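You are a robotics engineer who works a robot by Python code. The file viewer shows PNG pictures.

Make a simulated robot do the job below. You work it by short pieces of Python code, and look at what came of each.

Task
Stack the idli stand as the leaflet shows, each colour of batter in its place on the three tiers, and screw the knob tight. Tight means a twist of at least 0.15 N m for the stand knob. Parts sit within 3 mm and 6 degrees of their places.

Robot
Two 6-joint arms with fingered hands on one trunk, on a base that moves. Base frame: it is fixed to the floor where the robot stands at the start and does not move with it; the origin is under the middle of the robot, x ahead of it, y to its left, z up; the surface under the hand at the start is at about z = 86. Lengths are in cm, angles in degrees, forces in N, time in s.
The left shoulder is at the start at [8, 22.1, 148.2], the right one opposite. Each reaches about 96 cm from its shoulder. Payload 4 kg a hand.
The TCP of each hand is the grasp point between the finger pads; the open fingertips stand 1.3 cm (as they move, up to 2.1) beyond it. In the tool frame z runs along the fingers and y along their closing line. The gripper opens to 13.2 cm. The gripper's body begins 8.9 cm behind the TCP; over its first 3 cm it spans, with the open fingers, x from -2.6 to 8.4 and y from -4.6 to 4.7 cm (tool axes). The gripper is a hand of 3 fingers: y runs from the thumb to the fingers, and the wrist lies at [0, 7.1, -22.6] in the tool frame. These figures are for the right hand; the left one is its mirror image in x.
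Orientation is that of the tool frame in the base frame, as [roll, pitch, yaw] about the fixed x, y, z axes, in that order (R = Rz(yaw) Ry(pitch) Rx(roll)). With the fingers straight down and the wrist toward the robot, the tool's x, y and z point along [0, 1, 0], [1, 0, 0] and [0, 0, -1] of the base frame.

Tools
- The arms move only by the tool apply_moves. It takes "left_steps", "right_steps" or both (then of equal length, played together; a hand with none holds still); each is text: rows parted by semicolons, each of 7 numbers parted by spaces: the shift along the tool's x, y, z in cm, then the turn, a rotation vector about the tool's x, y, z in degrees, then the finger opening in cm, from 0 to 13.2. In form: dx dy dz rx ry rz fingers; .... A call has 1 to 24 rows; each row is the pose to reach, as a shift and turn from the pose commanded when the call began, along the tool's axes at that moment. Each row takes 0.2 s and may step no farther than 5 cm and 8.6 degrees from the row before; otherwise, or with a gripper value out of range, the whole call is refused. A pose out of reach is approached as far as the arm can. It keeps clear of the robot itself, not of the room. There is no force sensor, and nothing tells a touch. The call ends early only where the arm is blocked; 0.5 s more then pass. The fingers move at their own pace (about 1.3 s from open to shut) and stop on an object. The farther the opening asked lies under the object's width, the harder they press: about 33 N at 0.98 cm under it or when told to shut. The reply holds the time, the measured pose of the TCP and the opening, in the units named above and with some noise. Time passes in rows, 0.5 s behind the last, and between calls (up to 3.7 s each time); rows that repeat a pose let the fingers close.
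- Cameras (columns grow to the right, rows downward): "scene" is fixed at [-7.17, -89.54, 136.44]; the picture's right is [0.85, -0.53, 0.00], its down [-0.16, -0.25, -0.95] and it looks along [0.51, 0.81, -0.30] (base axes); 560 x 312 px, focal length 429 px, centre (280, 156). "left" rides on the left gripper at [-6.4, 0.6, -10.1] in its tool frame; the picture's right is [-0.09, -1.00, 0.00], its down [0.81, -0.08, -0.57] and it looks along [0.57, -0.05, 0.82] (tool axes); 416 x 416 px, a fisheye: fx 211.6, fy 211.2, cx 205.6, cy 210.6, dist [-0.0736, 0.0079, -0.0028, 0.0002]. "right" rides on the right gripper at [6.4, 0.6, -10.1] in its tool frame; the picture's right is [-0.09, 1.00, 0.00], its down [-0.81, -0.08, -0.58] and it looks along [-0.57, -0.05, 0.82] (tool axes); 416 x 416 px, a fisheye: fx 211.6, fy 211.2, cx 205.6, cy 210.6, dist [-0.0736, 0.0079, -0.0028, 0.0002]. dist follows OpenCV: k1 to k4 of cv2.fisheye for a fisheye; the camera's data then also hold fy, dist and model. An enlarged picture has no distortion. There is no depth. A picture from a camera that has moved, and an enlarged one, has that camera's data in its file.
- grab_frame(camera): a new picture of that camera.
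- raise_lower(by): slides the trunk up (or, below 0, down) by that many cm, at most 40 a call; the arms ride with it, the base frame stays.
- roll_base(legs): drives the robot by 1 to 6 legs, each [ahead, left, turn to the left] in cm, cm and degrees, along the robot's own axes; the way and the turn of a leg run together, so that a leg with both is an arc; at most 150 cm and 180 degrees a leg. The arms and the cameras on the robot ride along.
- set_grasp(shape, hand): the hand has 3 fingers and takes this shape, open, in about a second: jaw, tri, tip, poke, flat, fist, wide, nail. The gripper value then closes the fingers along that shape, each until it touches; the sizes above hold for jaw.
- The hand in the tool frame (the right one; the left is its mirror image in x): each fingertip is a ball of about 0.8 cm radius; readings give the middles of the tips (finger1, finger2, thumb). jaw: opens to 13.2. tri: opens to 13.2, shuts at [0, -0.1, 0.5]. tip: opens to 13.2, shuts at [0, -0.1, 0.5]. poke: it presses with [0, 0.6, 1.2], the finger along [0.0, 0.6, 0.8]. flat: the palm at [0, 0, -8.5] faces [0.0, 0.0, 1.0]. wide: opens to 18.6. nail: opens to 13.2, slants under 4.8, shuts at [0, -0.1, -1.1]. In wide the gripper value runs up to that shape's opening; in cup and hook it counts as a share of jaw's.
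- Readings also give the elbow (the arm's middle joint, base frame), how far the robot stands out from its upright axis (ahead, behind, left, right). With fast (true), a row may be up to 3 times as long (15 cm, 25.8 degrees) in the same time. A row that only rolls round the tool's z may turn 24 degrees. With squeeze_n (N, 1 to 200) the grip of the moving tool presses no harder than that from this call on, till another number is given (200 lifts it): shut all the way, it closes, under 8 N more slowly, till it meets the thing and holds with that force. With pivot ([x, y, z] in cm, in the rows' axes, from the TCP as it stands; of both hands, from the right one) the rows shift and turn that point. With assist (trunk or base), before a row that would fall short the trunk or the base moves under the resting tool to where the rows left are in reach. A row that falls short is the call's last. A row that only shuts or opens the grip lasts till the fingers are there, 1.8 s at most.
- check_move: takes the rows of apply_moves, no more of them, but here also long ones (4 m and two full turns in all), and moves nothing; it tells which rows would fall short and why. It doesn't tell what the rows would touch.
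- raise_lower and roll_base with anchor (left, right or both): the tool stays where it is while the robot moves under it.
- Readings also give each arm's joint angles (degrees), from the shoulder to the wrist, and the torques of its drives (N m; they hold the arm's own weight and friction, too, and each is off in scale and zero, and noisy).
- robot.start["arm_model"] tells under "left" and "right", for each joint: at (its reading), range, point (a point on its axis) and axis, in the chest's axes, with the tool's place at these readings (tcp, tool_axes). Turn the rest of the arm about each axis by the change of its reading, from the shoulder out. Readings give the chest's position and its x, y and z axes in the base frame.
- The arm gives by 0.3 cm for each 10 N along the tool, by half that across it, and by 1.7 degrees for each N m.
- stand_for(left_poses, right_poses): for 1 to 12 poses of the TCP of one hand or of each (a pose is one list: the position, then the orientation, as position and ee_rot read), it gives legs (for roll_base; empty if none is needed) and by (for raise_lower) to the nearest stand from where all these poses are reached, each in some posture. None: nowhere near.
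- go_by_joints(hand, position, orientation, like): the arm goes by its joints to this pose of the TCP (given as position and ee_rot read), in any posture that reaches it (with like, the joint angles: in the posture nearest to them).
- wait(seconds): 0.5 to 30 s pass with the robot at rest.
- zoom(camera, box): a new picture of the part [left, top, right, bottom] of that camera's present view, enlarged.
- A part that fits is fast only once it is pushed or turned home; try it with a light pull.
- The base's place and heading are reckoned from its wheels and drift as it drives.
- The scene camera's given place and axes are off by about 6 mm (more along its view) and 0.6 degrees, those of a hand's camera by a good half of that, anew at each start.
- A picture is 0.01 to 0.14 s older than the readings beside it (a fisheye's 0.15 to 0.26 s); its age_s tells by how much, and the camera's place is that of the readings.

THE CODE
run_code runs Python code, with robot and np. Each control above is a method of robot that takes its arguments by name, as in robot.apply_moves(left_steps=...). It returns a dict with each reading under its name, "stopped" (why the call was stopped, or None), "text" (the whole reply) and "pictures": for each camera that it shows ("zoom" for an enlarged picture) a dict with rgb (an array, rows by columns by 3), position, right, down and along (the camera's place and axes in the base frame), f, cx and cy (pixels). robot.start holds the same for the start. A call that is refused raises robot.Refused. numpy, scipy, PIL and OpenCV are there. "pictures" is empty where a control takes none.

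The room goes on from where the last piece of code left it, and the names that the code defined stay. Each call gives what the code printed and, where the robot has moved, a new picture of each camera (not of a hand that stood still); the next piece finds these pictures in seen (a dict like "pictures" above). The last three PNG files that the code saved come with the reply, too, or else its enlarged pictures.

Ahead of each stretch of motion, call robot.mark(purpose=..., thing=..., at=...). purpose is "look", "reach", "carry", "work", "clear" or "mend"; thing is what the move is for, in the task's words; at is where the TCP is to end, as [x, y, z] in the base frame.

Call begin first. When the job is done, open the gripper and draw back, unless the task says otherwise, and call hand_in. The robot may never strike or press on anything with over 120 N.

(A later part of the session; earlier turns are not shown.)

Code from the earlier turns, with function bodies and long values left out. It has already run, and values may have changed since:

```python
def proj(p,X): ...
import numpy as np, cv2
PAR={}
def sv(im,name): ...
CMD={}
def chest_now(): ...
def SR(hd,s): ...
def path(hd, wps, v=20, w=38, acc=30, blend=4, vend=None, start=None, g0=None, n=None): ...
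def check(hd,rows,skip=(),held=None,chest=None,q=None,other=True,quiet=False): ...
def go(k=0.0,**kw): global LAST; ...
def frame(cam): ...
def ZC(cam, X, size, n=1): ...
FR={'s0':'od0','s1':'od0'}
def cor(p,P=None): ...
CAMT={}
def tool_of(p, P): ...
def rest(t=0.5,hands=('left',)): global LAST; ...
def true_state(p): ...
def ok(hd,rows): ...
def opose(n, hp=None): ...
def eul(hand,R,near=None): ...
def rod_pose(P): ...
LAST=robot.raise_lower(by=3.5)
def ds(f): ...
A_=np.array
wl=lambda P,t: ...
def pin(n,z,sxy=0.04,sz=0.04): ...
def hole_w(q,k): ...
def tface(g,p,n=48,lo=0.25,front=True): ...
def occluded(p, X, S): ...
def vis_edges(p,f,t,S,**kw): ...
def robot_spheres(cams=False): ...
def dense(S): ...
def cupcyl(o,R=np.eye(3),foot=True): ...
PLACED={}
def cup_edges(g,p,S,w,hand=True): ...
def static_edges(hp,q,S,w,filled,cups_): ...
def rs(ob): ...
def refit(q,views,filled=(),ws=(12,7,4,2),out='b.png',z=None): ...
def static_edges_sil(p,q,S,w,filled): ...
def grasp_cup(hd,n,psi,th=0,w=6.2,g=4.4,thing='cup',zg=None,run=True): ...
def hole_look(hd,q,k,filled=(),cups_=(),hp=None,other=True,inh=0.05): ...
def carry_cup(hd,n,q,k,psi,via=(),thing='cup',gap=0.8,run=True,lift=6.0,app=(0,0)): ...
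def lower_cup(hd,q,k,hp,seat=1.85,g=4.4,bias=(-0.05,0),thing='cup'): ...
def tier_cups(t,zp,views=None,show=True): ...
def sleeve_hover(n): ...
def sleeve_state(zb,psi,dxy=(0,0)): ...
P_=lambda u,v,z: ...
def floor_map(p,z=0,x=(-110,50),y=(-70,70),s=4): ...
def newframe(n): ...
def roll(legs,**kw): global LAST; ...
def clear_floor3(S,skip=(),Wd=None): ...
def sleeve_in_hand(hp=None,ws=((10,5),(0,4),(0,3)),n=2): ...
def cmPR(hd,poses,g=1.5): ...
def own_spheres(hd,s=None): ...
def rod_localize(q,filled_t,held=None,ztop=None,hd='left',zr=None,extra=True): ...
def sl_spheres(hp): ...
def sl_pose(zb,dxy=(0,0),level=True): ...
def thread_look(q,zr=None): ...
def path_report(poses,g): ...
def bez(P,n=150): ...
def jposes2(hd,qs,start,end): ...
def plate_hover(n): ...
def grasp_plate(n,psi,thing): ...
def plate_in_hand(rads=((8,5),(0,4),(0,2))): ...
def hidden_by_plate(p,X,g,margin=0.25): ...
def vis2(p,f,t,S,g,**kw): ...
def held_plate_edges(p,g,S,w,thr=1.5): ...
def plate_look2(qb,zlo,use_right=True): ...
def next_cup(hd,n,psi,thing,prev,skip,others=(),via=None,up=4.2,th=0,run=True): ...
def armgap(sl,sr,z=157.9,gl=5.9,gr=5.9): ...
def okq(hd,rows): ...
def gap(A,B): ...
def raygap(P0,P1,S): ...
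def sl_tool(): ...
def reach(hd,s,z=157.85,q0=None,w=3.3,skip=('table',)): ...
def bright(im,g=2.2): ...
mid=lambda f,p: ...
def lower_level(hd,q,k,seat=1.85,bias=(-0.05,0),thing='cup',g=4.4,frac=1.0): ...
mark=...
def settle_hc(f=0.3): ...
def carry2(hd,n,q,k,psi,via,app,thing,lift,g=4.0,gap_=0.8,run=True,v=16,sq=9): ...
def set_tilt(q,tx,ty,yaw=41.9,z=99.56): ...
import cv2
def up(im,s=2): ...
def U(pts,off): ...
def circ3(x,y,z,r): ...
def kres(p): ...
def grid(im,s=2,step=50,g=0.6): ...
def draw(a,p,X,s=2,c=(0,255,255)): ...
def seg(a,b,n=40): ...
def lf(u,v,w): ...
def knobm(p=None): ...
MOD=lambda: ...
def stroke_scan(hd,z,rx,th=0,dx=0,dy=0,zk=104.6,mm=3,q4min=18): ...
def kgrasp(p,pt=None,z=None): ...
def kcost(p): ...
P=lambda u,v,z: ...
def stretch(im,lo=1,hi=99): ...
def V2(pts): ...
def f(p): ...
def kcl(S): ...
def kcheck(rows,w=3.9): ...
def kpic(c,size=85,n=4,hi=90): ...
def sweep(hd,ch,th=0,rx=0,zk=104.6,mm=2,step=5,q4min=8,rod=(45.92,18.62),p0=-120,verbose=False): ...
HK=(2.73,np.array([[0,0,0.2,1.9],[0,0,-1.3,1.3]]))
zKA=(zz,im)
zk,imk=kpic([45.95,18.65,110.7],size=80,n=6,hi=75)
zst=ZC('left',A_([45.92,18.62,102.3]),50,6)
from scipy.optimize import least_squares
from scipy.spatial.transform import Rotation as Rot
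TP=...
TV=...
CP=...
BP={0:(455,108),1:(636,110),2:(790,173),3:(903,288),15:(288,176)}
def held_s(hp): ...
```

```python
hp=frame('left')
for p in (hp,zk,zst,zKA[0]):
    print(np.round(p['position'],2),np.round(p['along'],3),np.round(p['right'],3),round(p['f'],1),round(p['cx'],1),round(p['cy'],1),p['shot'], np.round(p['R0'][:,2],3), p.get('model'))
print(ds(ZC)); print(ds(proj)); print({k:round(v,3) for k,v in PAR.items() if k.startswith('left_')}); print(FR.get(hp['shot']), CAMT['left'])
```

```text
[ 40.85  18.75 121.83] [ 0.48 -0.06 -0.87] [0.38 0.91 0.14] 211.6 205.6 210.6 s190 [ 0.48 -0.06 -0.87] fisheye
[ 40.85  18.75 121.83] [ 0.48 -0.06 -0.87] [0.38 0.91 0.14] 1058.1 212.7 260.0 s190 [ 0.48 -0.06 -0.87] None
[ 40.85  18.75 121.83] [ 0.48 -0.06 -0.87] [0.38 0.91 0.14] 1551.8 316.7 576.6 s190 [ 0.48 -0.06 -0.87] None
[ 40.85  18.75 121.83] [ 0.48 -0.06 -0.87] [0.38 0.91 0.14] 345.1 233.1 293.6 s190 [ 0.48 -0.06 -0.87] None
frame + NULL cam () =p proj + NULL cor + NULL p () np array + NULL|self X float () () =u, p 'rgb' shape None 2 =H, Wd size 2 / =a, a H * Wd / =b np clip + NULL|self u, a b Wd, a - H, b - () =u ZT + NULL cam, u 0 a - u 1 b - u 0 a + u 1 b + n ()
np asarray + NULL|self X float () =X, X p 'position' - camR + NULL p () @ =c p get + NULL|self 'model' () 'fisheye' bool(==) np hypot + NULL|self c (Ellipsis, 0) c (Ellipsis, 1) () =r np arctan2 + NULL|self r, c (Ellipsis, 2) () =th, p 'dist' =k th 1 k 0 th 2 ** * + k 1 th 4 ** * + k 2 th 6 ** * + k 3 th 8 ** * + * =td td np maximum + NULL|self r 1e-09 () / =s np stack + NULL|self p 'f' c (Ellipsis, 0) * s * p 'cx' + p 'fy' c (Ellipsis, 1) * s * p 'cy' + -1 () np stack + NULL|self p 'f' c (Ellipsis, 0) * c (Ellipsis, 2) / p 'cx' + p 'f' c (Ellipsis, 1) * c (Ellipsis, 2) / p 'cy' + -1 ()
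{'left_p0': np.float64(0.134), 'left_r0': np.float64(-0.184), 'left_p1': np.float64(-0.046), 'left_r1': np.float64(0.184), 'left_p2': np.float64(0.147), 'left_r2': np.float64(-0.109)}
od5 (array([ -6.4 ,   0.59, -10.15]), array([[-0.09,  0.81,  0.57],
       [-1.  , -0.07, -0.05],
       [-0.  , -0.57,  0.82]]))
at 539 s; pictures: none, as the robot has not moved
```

```python
from scipy.ndimage import map_coordinates, gaussian_filter
def campose(p,x):   # x: 3 shifts (base), 3 small rotations (base axes, deg) on top of cor(p)
    q=dict(cor(p)); Q=Rot.from_rotvec(np.radians(x[3:6])).as_matrix()
    q['position']=A_(q['position'])+x[:3]
    for k in ('right','down','along'): q[k]=Q@A_(q[k])
    return q
def edge_pts(p,q,C,w=6,thr=6,sm=1.0,gam=0.6):
    uv=proj(q,C); t=np.gradient(uv,axis=0); n=np.c_[t[:,1],-t[:,0]]; n/=np.linalg.norm(n,axis=1)[:,None]
    G=gaussian_filter((p['rgb'].astype(float).mean(2)/255)**gam*255,sm)
    ss=np.arange(-w,w+.01,.25); out=[];idx=[]
    for i,(u,m) in enumerate(zip(uv,n)):
        P=u+ss[:,None]*m
        if P.min()<2 or P[:,0].max()>G.shape[1]-3 or P[:,1].max()>G.shape[0]-3: continue
        v=map_coordinates(G,[P[:,1],P[:,0]],order=3); d=np.abs(np.gradient(v,ss)); j=d.argmax()
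        if d[j]>thr and 0<j<len(ss)-1: out.append(np.r_[P[j],m]); idx.append(i)
    return np.array(out),np.array(idx)
def ring(x,y,z,r,a0=0,a1=360,n=120):
    a=np.radians(np.linspace(a0,a1,n)); return np.c_[x+r*np.cos(a),y+r*np.sin(a),z+0*a]
zP=zKA[0]
x0=np.zeros(6)
# start: shift so that the stud tip falls on its picture
def onplane(q,uv,z):
    d=A_(q['right'])*(uv[0]-q['cx'])/q['f']+A_(q['down'])*(uv[1]-q['cy'])/q['f']+A_(q['along']); return q['position']+d*(z-q['position'][2])/d[2]
st=onplane(campose(zst,x0),((406+.5)/2-.5,(462+.5)/2-.5),103.08); print('stud raw',st.round(3))
x0[:2]=A_([45.91,18.61])-st[:2]
C=ring(45.91,18.61,99.55,8.683,n=180)
E,I=edge_pts(zP,campose(zP,x0),C,w=4,thr=4)
a=up(zP['rgb'],3).copy(); draw(a,campose(zP,x0),C,3)
for e in E: cv2.circle(a,(int(e[0]*3+1),int(e[1]*3+1)),2,(255,0,0),-1)
sv(a,'a.png'); print(I)
```

```text
stud raw [ 45.04  18.73 103.08]
[  0   1   2   3   6   8   9  10  19  20  21  22  23  24  25  26  27  28  29  30  31  32  33  34  35  36  37  38  39  40  41  42  43  77  78  79  86
  89  90  95  96  97  98  99 100 101 119 122 149 157 158 159 160 161 162 163 164 165 166 167 168 169 170 171 172 178 179]
at 539 s; pictures: a.png
```

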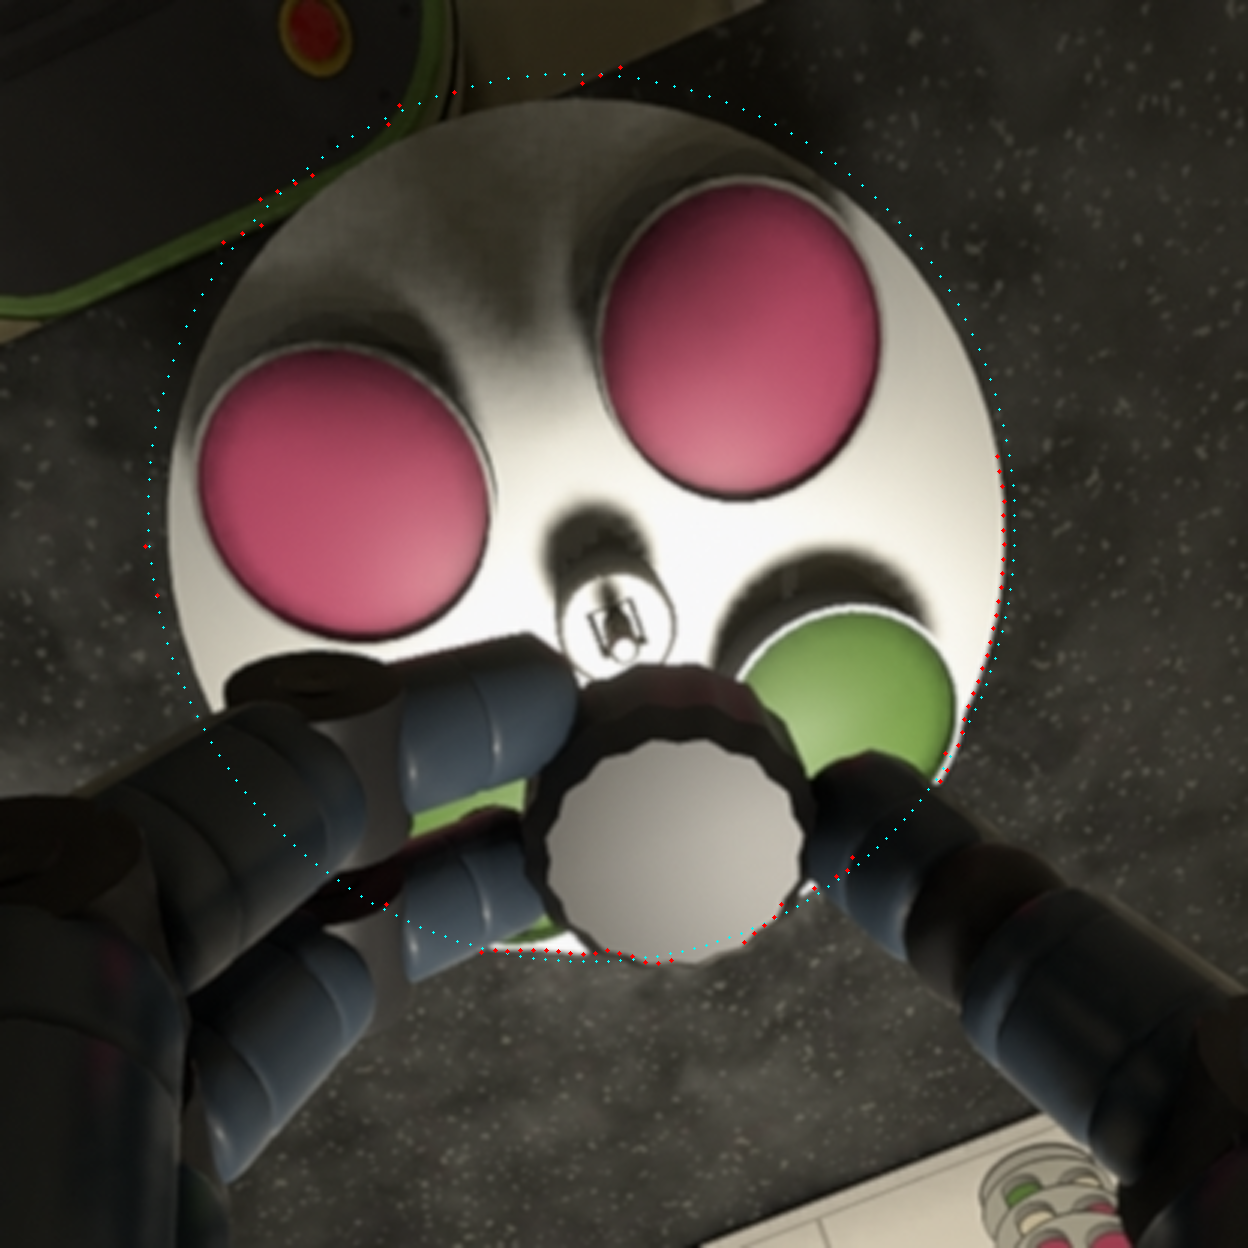

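```python
def zero_shot(p):
    for a_ in 'pr':
        for i in range(3): PAR[p['shot']+'_'+a_+str(i)]=0.0
zero_shot(zP)
x0=np.zeros(6)
uvS=((406+.5)/2-.5,(462+.5)/2-.5)
st=onplane(campose(zst,x0),uvS,103.08); print('stud raw',st.round(3))
x0[:2]=A_([45.91,18.61])-st[:2]
def fit_cam(zP,x0,sel,ws=(5,3,2),extra=None,sr=0.15):
    x=x0.copy()
    for w in ws:
        E,I=edge_pts(zP,campose(zP,x),C,w=w,thr=2.0)
        m=np.isin(I,sel); E,I=E[m],I[m]
        def f(x):
            uv=proj(campose(zP,x),C[I]); r=((uv-E[:,:2])*E[:,2:]).sum(1)/0.3
            return np.r_[r,x[3:5]/sr,x[5]/0.01,extra(x) if extra else []]
        s=least_squares(f,x,loss='soft_l1'); x=s.x
    return x,E,I,np.sqrt(np.mean((s.fun[:len(I)]*0.3)**2))
sel=np.r_[21:108,166:172]
xc,E,I,rms=fit_cam(zP,x0,sel); print(xc.round(3),rms,len(I))
print('stud',onplane(campose(zst,xc),uvS,103.08).round(3))
a=up(zP['rgb'],3).copy(); draw(a,campose(zP,xc),C,3)
for e in E: cv2.circle(a,(int(e[0]*3+1),int(e[1]*3+1)),2,(255,0,0),-1)
sv(a,'a.png')
b=up(zst['rgb'],2).copy(); q=campose(zst,xc)
draw(b,q,ring(45.91,18.61,103.08,0.22,n=24),2,(255,0,0)); draw(b,q,ring(45.91,18.61,101.46,1.05,n=48),2,(255,0,0)); draw(b,q,ring(45.91,18.61,99.55,1.2,n=48),2,(255,0,0)); sv(b,'b.png')
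```

```text
stud raw [ 45.79  18.47 103.08]
[ 0.1   0.14 -0.02  0.01 -0.02  0.  ] 0.20952585696585166 89
stud [ 45.89  18.62 103.08]
at 539 s; pictures: a.png, b.png
```

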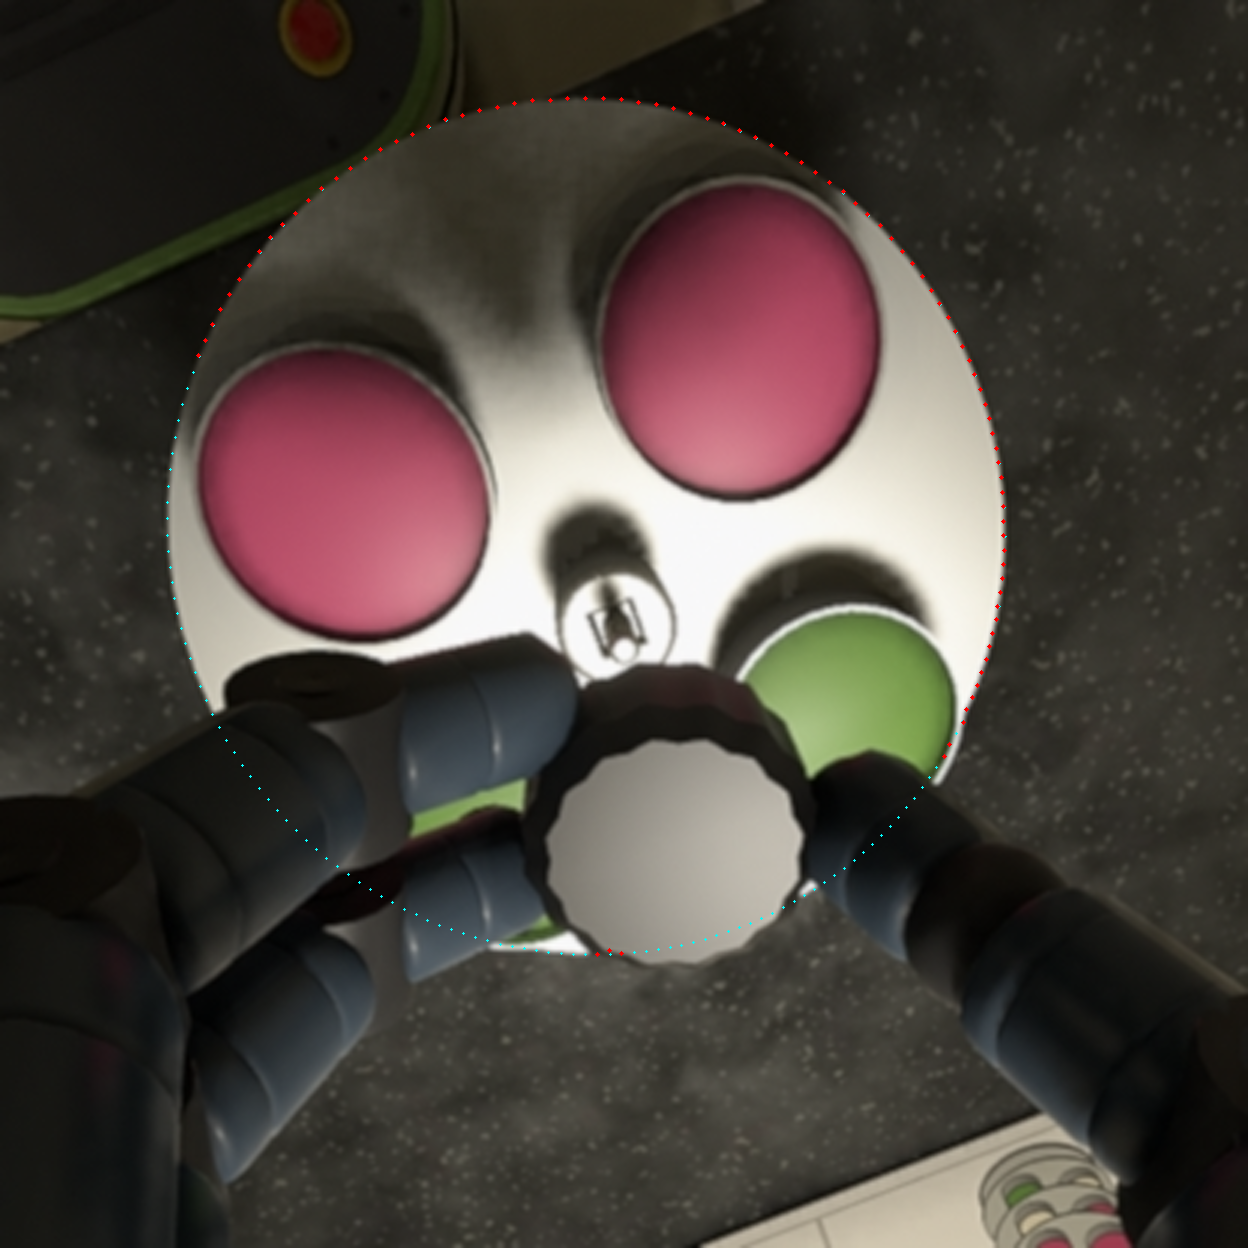

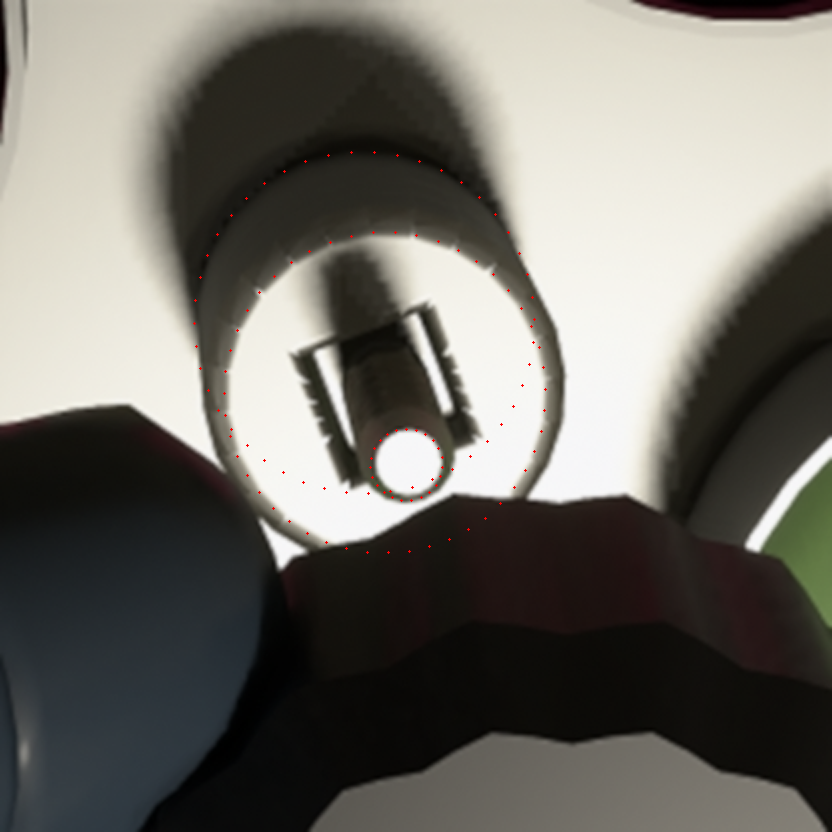

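```python
def kpts(x,dims):
    # x: top-face centre (3), tilt rotvec x,y (deg), spin (deg)
    rt,rtv,rh,h1,h2=dims
    Rk=Rot.from_rotvec(np.radians([x[3],x[4],0])).as_matrix()
    def P(k,r,dz):
        a=np.radians(x[5]-22.5*np.asarray(k,float)); return x[:3]+np.c_[r*np.cos(a),r*np.sin(a),dz+0*a]@Rk.T
    return Rk,P
def kres(y,q,zprior):
    x,d=y[:6],y[6:]; Rk,P=kpts(x,d)
    s=lambda U:(A_(U)+.5)/3-.5
    r=[proj(q,P(np.arange(16),d[0],0))-s(TP),proj(q,P(np.arange(16)+.5,d[1],0))-s(TV),proj(q,P(list(CP),d[2],-d[3]))-s(list(CP.values())),proj(q,P(list(BP),d[2],-d[3]-d[4]))-s(list(BP.values()))]
    return np.r_[np.concatenate(r).ravel()/0.6,(x[2]-zprior)/0.01]
q=campose(zk,xc)
best=None
for sp in range(0,360,45):
    y0=np.r_[45.9,18.6,111.7,0,0,sp,1.43,1.35,1.72,0.32,1.36]
    s=least_squares(kres,y0,args=(q,111.65),loss='soft_l1')
    if best is None or s.cost<best.cost: best=s
for zp in (111.45,111.65,111.85):
    s=least_squares(kres,best.x,args=(q,zp),loss='soft_l1'); y=s.x
    Rk,P=kpts(y[:6],y[6:]); print(zp,y.round(3),'rms',np.sqrt(np.mean(s.fun**2)).round(2),'stem bottom',(y[:3]-3.54*Rk[:,2]).round(2))
J=s.jac; print(np.sqrt(np.diag(np.linalg.inv(J.T@J))).round(2))
pos,Rt=tool_of(hp,PAR); print(pos+xc[:3], true_state(hp))
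print([ (pos+xc[:3]+Rt@A_(t)).round(2) for t in LAST['left_fingertips']])
```

```text
111.45 [ 45.87  18.51 111.45   3.46   0.91 -12.27  -1.45  -1.38  -1.75   0.31   1.37] rms 0.89 stem bottom [ 45.82  18.73 107.92]
111.65 [ 45.77  18.53 111.65   3.46   0.91 -12.27  -1.42  -1.35  -1.71   0.3    1.34] rms 0.89 stem bottom [ 45.71  18.74 108.12]
111.85 [ 45.66  18.54 111.85   3.46   0.91 -12.27  -1.4   -1.33  -1.68   0.3    1.31] rms 0.89 stem bottom [ 45.61  18.76 108.32]
[0.01 0.   0.01 0.12 0.17 0.06 0.   0.   0.   0.01 0.02]
[ 45.78  18.69 111.07] [  45.68   18.55  111.09 -116.06   -7.62    7.57]
[array([ 43.76,  17.53, 110.43]), array([ 45.84,  16.3 , 110.15]), array([ 46.7 ,  20.66, 110.95])]
at 539 s; pictures: none, as the robot has not moved
```

```python
y=least_squares(kres,best.x,args=(q,111.6),loss='soft_l1').x; KD=y[6:].copy(); Rk,P=kpts(y[:6],KD)
pos,Rt=tool_of(hp,PAR); Q=Rot.from_rotvec(np.radians(xc[3:6])).as_matrix()
camp=A_(cor(hp)['position']); pos=camp+xc[:3]+Q@(pos-camp); Rt=Q@Rt
KB=Rt.T@(y[:3]-3.54*Rk[:,2]-pos); KA=Rt.T@Rk[:,2]; KX=Rt.T@Rk@A_([np.cos(np.radians(y[5])),np.sin(np.radians(y[5])),0])
print(KB,KA,y)
CMD['left']=np.r_[pos,eul('left',Rt,CMD['left'][3])]; print(CMD['left'])
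ROD=A_([45.90,18.615])
Rup=Rk.T@Rt; e0=eul('left',Rup,-116); print(e0)
def kstate(psi,zb,xy=None):
    xy=ROD if xy is None else xy
    s=np.r_[0,0,0,psi,e0[1],e0[2]]; R=SR('left',s); s[:3]=np.r_[xy,zb]-R@KB; return s
print(kstate(-110,103.45), SR('left',kstate(-110,103.45))@KA, SR('left',kstate(-170,103.45))@KA)
print(sweep('left',chest_now(),th=e0[1],rx=e0[2],step=2,zk=105.6))
sB=kstate(-110,103.5)
rows=path('left',[(kstate(-111,104.6),2.0,1,6),(sB,2.0,0,3)]); rows[:,6]=2.0
print(rows.round(2)); check('left',rows,held=HK); ok('left',rows)
```

```text
[0.34 0.37 2.96] [-0.09 -0.08 -0.99] [ 45.79  18.52 111.6    3.46   0.91 -12.27  -1.43  -1.36  -1.72   0.31   1.35]
[  45.78   18.69  111.07 -116.06   -7.61    7.59]
[-116.36   -5.26    4.87]
[  45.88   18.75  106.45 -110.     -5.26    4.87] [ 0. -0.  1.] [ 0. -0.  1.]
((-180, 'j7'), (-102, 'j6'))
[[  45.8    18.7   110.54 -115.29   -7.25    7.18    2.  ]
 [  45.83   18.72  109.52 -113.8    -6.56    6.38    2.  ]
 [  45.86   18.74  108.5  -112.31   -5.87    5.58    2.  ]
 [  45.88   18.75  107.61 -111.15   -5.43    5.07    2.  ]
 [  45.88   18.75  106.93 -110.41   -5.28    4.89    2.  ]
 [  45.88   18.75  106.5  -110.     -5.26    4.87    2.  ]]
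left 6 rows; ik err 0.01; joint margin 4.7 (0.0, 'j6') dq/row 3 q [ -21.   -3.  113.  -48. -108. -108.] [('held-rod', (0.11, 5.0)), ('held-P3', (1.71, 5.0)), ('rod', (2.46, 5.0)), ('held-3FL', (2.7, 5.0)), ('held-3BL', (2.77, 5.0))]
at 539 s; pictures: scene
```

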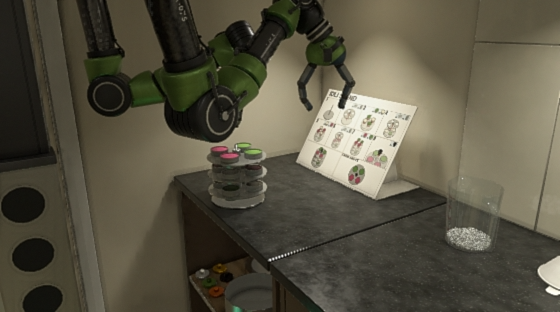

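```python
mark('carry','stand knob',sB)
r=go(left=rows); rest(0.5)
def locate(sel=None,show=True):
    zP=ZC('left',A_([45.91,18.61,99.6]),215,3); zero_shot(zP)
    return zP
zP=locate()
a=up(zP['rgb'],3).copy(); draw(a,campose(zP,xc),C,3)
for i in range(0,180,10):
    u=proj(campose(zP,xc),C[i]); cv2.putText(a,str(i),(int(u[0]*3),int(u[1]*3)),0,0.5,(255,255,0),1)
sv(a,'a.png')
zs=ZC('scene',A_([45.92,18.62,103.2]),40,6); sv(up(zs['rgb'],2),'s.png')
```

```text
t 540.9 left at [  46.59   18.19  106.55 -110.6    -5.3     5.1 ] off [ 0.71 -0.56  0.05 -0.6  -0.04  0.23] grip 2.73 tips [[-1.21, 2.02, 0.54], [1.22, 2.2, 0.48], [-0.02, -2.14, 0.41]] q [-20.9, -3.1, 0.0, 113.0, -48.2, -108.3, -107.5] tq [0.23, 7.7, 0.5, 7.52, -0.38, 0.12, -0.02] chest [4.14, 0.25, 158.08] stopped None
t 541.4 left at [  46.53   18.3   106.62 -110.6    -5.3     5.1 ] off [ 0.65 -0.45  0.12 -0.6  -0.04  0.23] grip 2.73 tips [[-1.21, 2.02, 0.54], [1.22, 2.2, 0.48], [-0.02, -2.14, 0.41]] q [-20.8, -3.1, 0.0, 113.0, -48.2, -108.1, -107.5] tq [-0.12, 7.57, 0.56, 7.96, -0.51, 0.07, 0.01] chest [4.14, 0.25, 158.08] stopped None
at 541 s; pictures: scene, left, a.png, s.png
```

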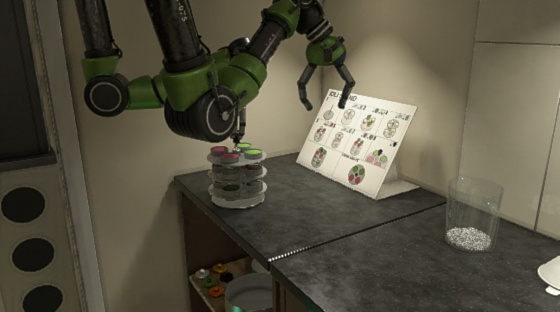

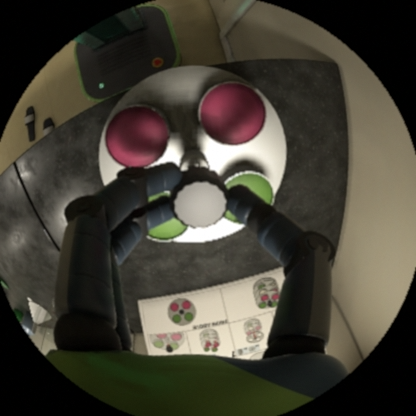

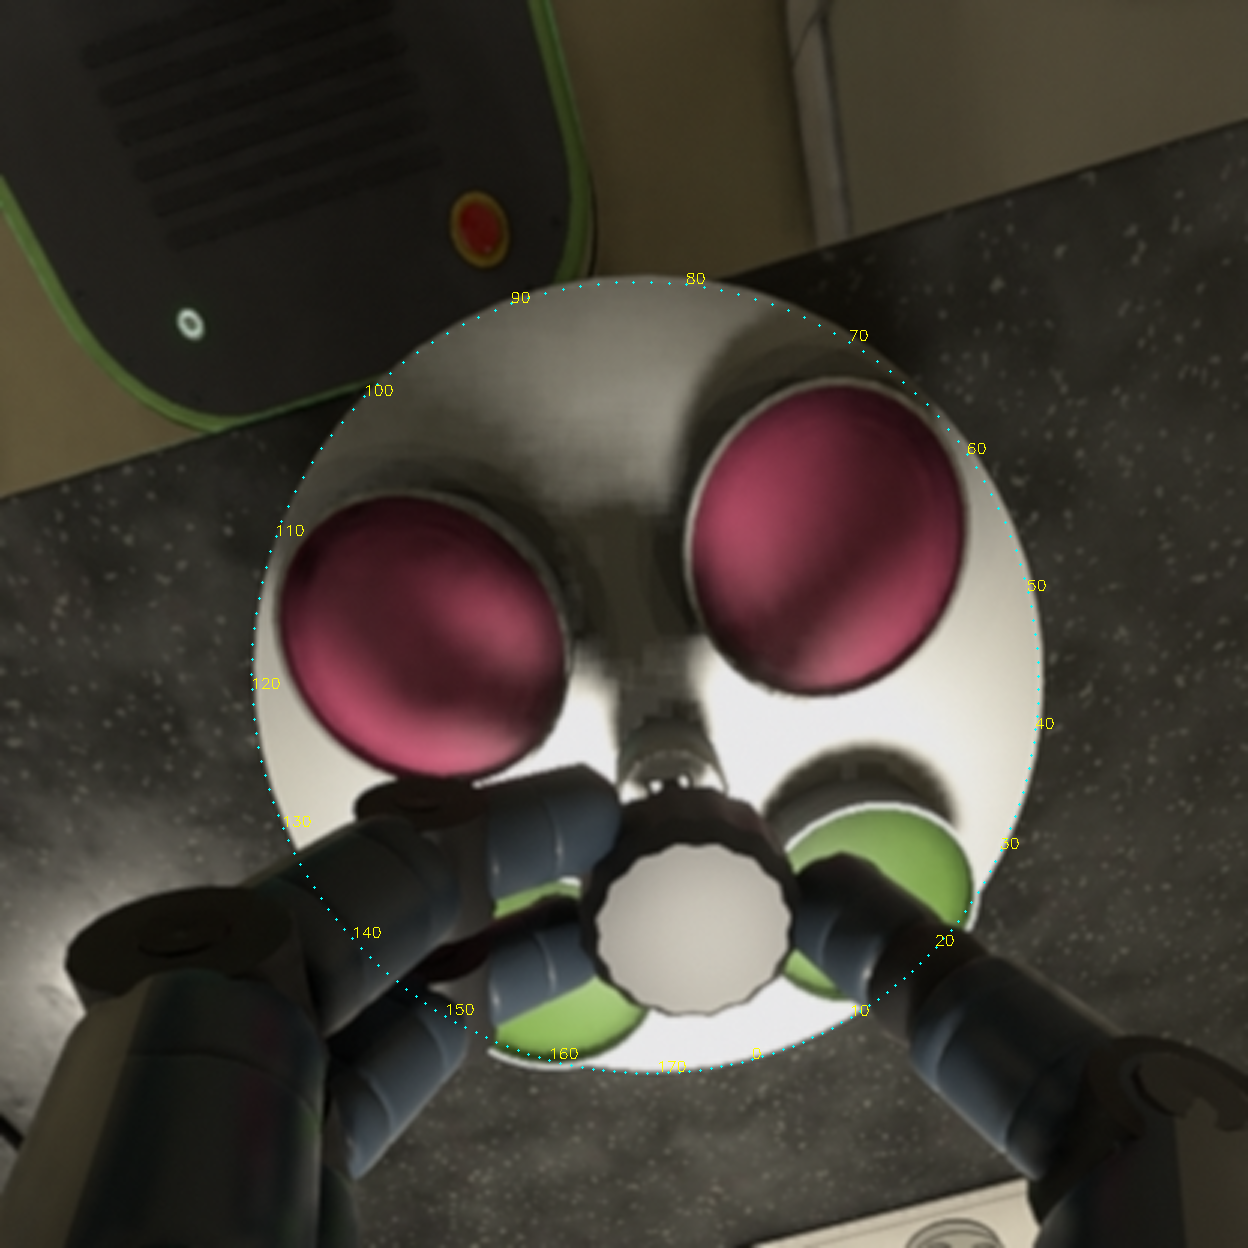

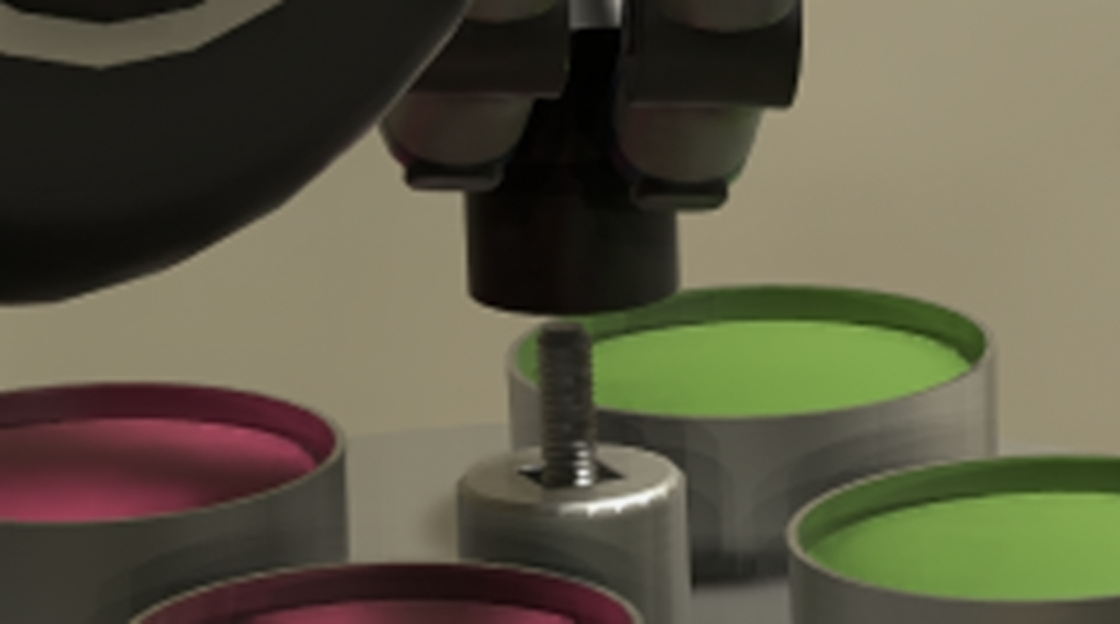

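```python
def tool_from(zP,x):
    hp=dict(zP); pos,Rt=tool_of(hp,PAR); Q=Rot.from_rotvec(np.radians(x[3:6])).as_matrix()
    camp=A_(cor(hp)['position']); return camp+x[:3]+Q@(pos-camp), Q@Rt
xc2,E,I,rms=fit_cam(zP,xc,np.r_[0:7,27:132,165:180]); print(xc2.round(3),rms,len(I))
pos,Rt=tool_from(zP,xc2); print('tcp',pos,eul('left',Rt,-110),'CMD',CMD['left']); print('stem bottom',(pos+Rt@KB).round(3),'axis',(Rt@KA).round(3))
zk2=ZC('left',pos+Rt@A_([0,0.15,0.3]),80,4)
q=campose(zk2,xc2)
g=(np.clip(zk2['rgb'].astype(float)/255,0,1)**0.5*255).astype(np.uint8); a=up(g,3).copy()
def knob_rings(pos,Rt):
    b=pos+Rt@KB; ax=Rt@KA; ex=Rt@KX; ey=np.cross(ax,ex); out=[]
    for r,h in ((KD[0],3.54),(KD[2],3.54-KD[3]),(KD[2],3.54-KD[3]-KD[4])):
        an=np.radians(22.5*np.arange(16)); out.append(b+h*ax+r*(np.outer(np.cos(an),ex)+np.outer(np.sin(an),ey)))
    return np.concatenate(out)
for u in proj(q,knob_rings(pos,Rt)): cv2.circle(a,(int(u[0]*3+1),int(u[1]*3+1)),2,(255,0,0),-1)
draw(a,q,ring(45.91,18.61,101.46,1.05,n=48),3); draw(a,q,ring(45.91,18.61,99.55,1.2,n=48),3)
sv(a,'a.png')
```

```text
[ 0.17  0.08 -0.04 -0.08 -0.01  0.  ] 0.13247565564600502 127
tcp [ 45.98  18.75 106.51] [-109.88   -5.24    5.03] CMD [  45.88   18.75  106.5  -110.     -5.26    4.87]
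stem bottom [ 46.    18.62 103.5 ] axis [-0. -0.  1.]
at 541 s; pictures: a.png
```

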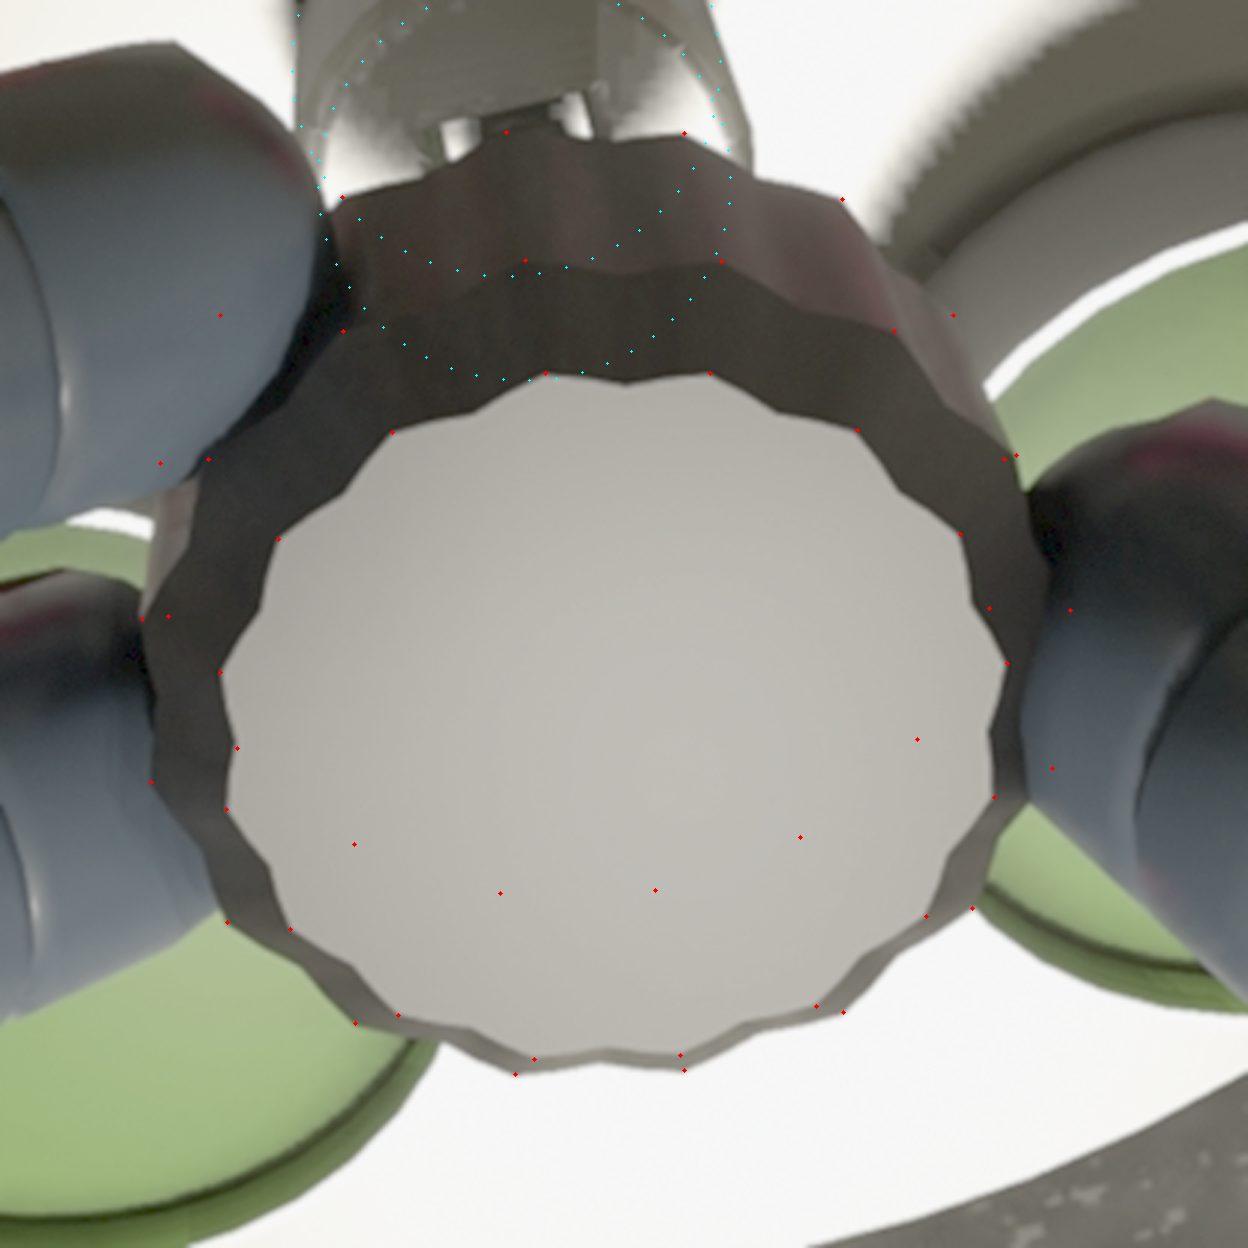

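```python
CMD['left']=np.r_[pos,eul('left',Rt,-110)]
rows=np.array([np.r_[kstate(-110,zb),2.0] for zb in (103.35,103.15,103.0,102.85)])
mark('carry','stand knob',rows[-1])
r=go(left=rows); rest(0.5)
SEL=np.r_[0:7,27:132,165:180]
def measure(sel=None,show=True,x0=None,sc=True):
    global xc2,posM,RtM,zPM,zkM
    zPM=locate(); xc2,E,I,rms=fit_cam(zPM,xc2 if x0 is None else x0,SEL if sel is None else sel)
    posM,RtM=tool_from(zPM,xc2); print('fit',xc2.round(2),round(rms,2),len(I),'tcp',posM,eul('left',RtM,CMD['left'][3]),'CMD',CMD['left'])
    print('stem bottom (if rigid)',(posM+RtM@KB).round(3))
    if show:
        zkM=ZC('left',posM+RtM@A_([0,0.15,0.3]),80,3); q=campose(zkM,xc2)
        g=(np.clip(zkM['rgb'].astype(float)/255,0,1)**0.5*255).astype(np.uint8); a=up(g,2).copy()
        for u in proj(q,knob_rings(posM,RtM)): cv2.circle(a,(int(u[0]*2+.5),int(u[1]*2+.5)),2,(255,0,0),-1)
        sv(a,'a.png')
    if sc:
        zs=ZC('scene',A_([45.92,18.62,103.2]),40,6); sv(up(zs['rgb'],2),'s.png')
measure()
```

```text
t 542.6 left at [  46.48   18.22  105.96 -110.6    -5.3     5.1 ] off [ 0.6  -0.53  0.11 -0.6  -0.04  0.23] grip 2.73 tips [[-1.21, 2.02, 0.54], [1.22, 2.2, 0.48], [-0.02, -2.14, 0.41]] q [-20.9, -3.5, 0.0, 112.1, -47.9, -107.4, -106.5] tq [-0.47, 7.26, 0.72, 7.76, -0.43, 0.13, 0.05] chest [4.14, 0.25, 158.08] stopped None
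t 543.1 left at [  46.48   18.22  105.95 -110.6    -5.3     5.1 ] off [ 0.6  -0.53  0.1  -0.6  -0.04  0.23] grip 2.73 tips [[-1.21, 2.02, 0.54], [1.22, 2.2, 0.48], [-0.02, -2.14, 0.41]] q [-20.9, -3.5, 0.0, 112.1, -47.9, -107.4, -106.5] tq [-0.02, 7.64, 0.5, 8.06, -0.5, 0.03, 0.02] chest [4.14, 0.25, 158.08] stopped None
fit [-0.09  0.02 -0.07 -0.09  0.01  0.  ] 0.12 127 tcp [ 45.88  18.75 105.77] [-109.86   -5.22    4.99] CMD [  45.88   18.75  105.85 -110.     -5.26    4.87]
stem bottom (if rigid) [ 45.9   18.61 102.77]
at 543 s; pictures: scene, left, a.png, s.png
```

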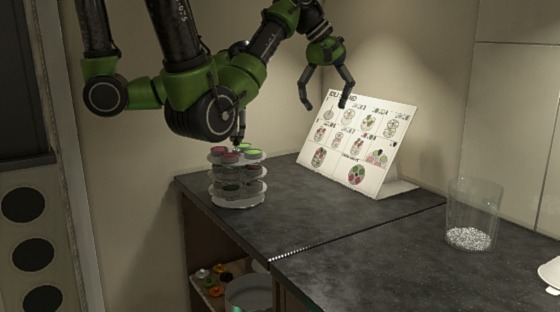

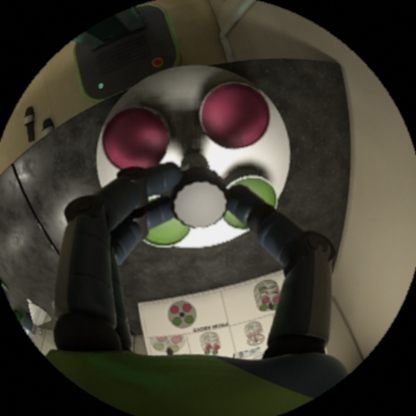

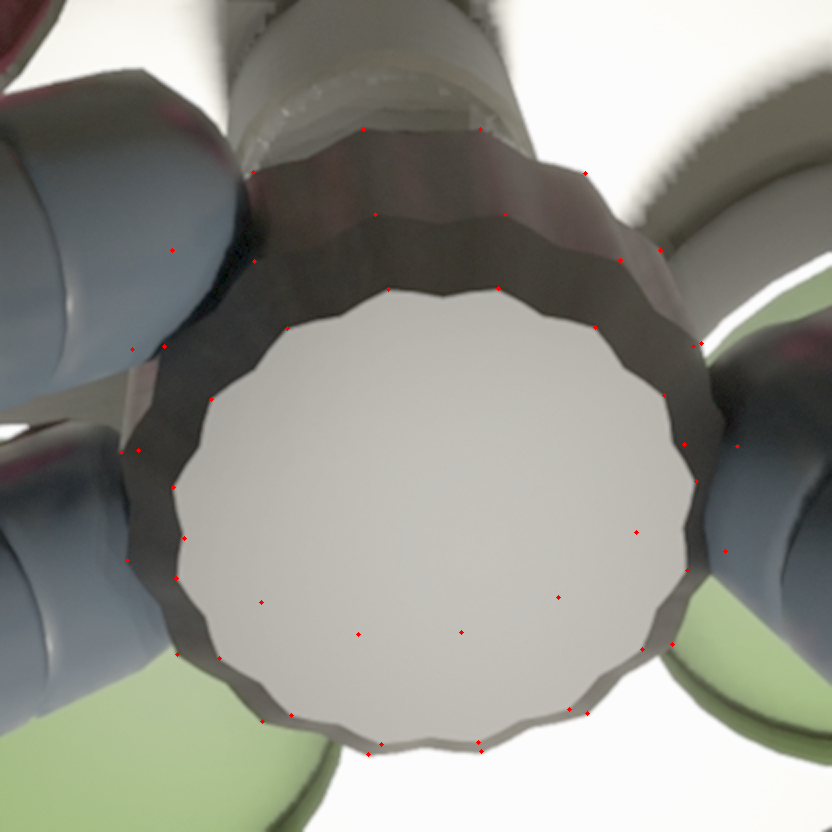

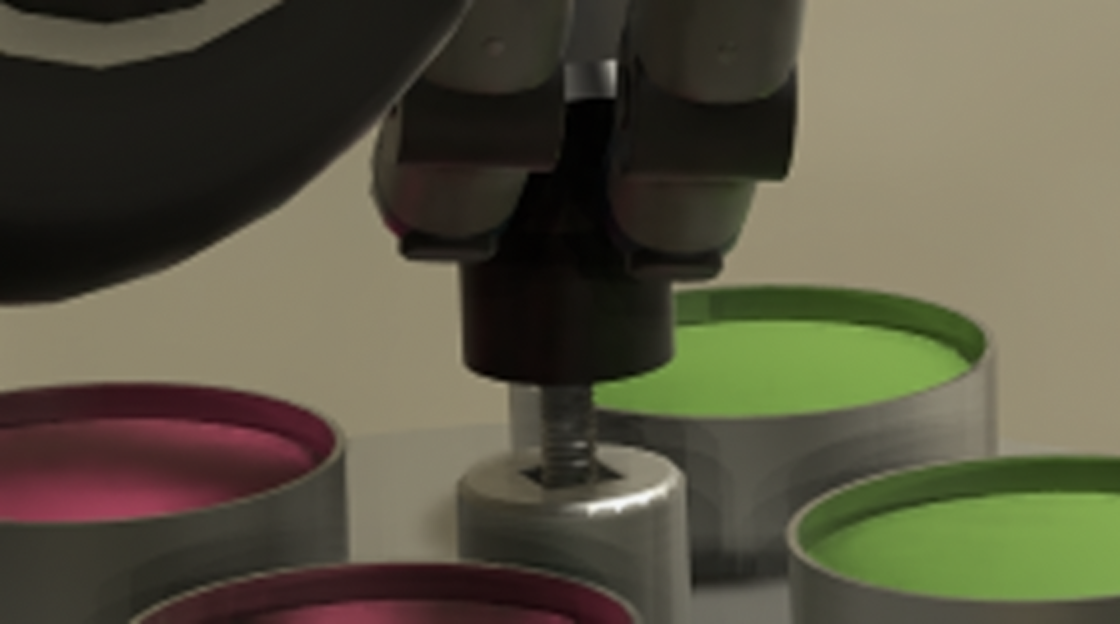

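```python
CMD['left']=np.r_[posM,eul('left',RtM,-110)]
def tq(): return A_(LAST['left_joint torques'])
t0=tq(); z0r=LAST['left_position'][2]; zb0=102.77
for zb in (102.45,102.15,101.85):
    rows=np.array([np.r_[kstate(-110,zb+0.15),2.0],np.r_[kstate(-110,zb),2.0]])
    mark('carry','stand knob',rows[-1])
    r=go(left=rows)
    lag=(LAST['left_position'][2]-z0r)-(zb-zb0)
    print('zb',zb,'lag',round(lag,2),'dtq',(tq()-t0).round(2))
    if lag>0.06 or tq()[3]-t0[3]<-1.2: break
rest(0.5); measure()
```

```text
t 543.9 left at [  46.44   18.39  105.56 -111.2    -5.4     4.6 ] off [ 0.56 -0.36  0.11 -1.2  -0.14 -0.27] grip 2.72 tips [[-1.21, 2.02, 0.54], [1.22, 2.2, 0.48], [-0.02, -2.14, 0.41]] q [-20.6, -3.6, 0.0, 111.8, -47.2, -106.8, -106.7] tq [0.42, 7.47, 0.46, 7.45, -0.37, 0.13, -0.04] chest [4.14, 0.26, 158.08] stopped None
zb 102.45 lag -0.07 dtq [ 0.44 -0.17 -0.04 -0.61  0.13  0.1  -0.06]
t 544.8 left at [  46.5    18.27  105.28 -111.2    -5.4     4.6 ] off [ 0.62 -0.48  0.13 -1.2  -0.14 -0.27] grip 2.72 tips [[-1.21, 2.02, 0.54], [1.22, 2.2, 0.48], [-0.02, -2.14, 0.41]] q [-20.4, -3.7, 0.0, 111.5, -47.1, -106.4, -106.5] tq [-0.53, 7.26, 0.48, 7.73, -0.48, 0.05, 0.03] chest [4.14, 0.25, 158.09] stopped None
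zb 102.15 lag -0.05 dtq [-0.51 -0.38 -0.02 -0.33  0.02  0.02  0.01]
t 545.8 left at [  46.42   18.39  104.95 -111.2    -5.4     4.6 ] off [ 0.54 -0.36  0.1  -1.2  -0.14 -0.27] grip 2.69 tips [[-1.21, 2.02, 0.54], [1.22, 2.2, 0.48], [0.03, -2.09, 0.43]] q [-20.4, -3.9, 0.0, 111.1, -46.9, -106.0, -106.1] tq [0.21, 8.05, 0.34, 8.08, -1.07, 0.04, -0.04] chest [4.19, 0.25, 157.97] stopped None
zb 101.85 lag -0.08 dtq [ 0.23  0.41 -0.16  0.02 -0.57  0.01 -0.06]
t 546.3 left at [  46.42   18.4   104.97 -111.1    -5.5     4.6 ] off [ 0.54 -0.35  0.12 -1.1  -0.24 -0.27] grip 2.54 tips [[-1.21, 2.02, 0.54], [1.22, 2.2, 0.48], [0.03, -2.09, 0.43]] q [-20.4, -3.8, 0.0, 111.1, -47.0, -106.0, -106.1] tq [0.65, 8.4, 0.57, 8.11, -1.0, 0.16, -0.02] chest [4.2, 0.26, 157.96] stopped None
fit [ 0.02  0.01 -0.08 -0.06 -0.14  0.  ] 0.15 126 tcp [ 45.84  18.82 104.91] [-110.46   -5.26    4.54] CMD [  45.88   18.75  104.85 -110.     -5.26    4.87]
stem bottom (if rigid) [ 45.85  18.66 101.91]
at 546 s; pictures: scene, left, a.png, s.png
```

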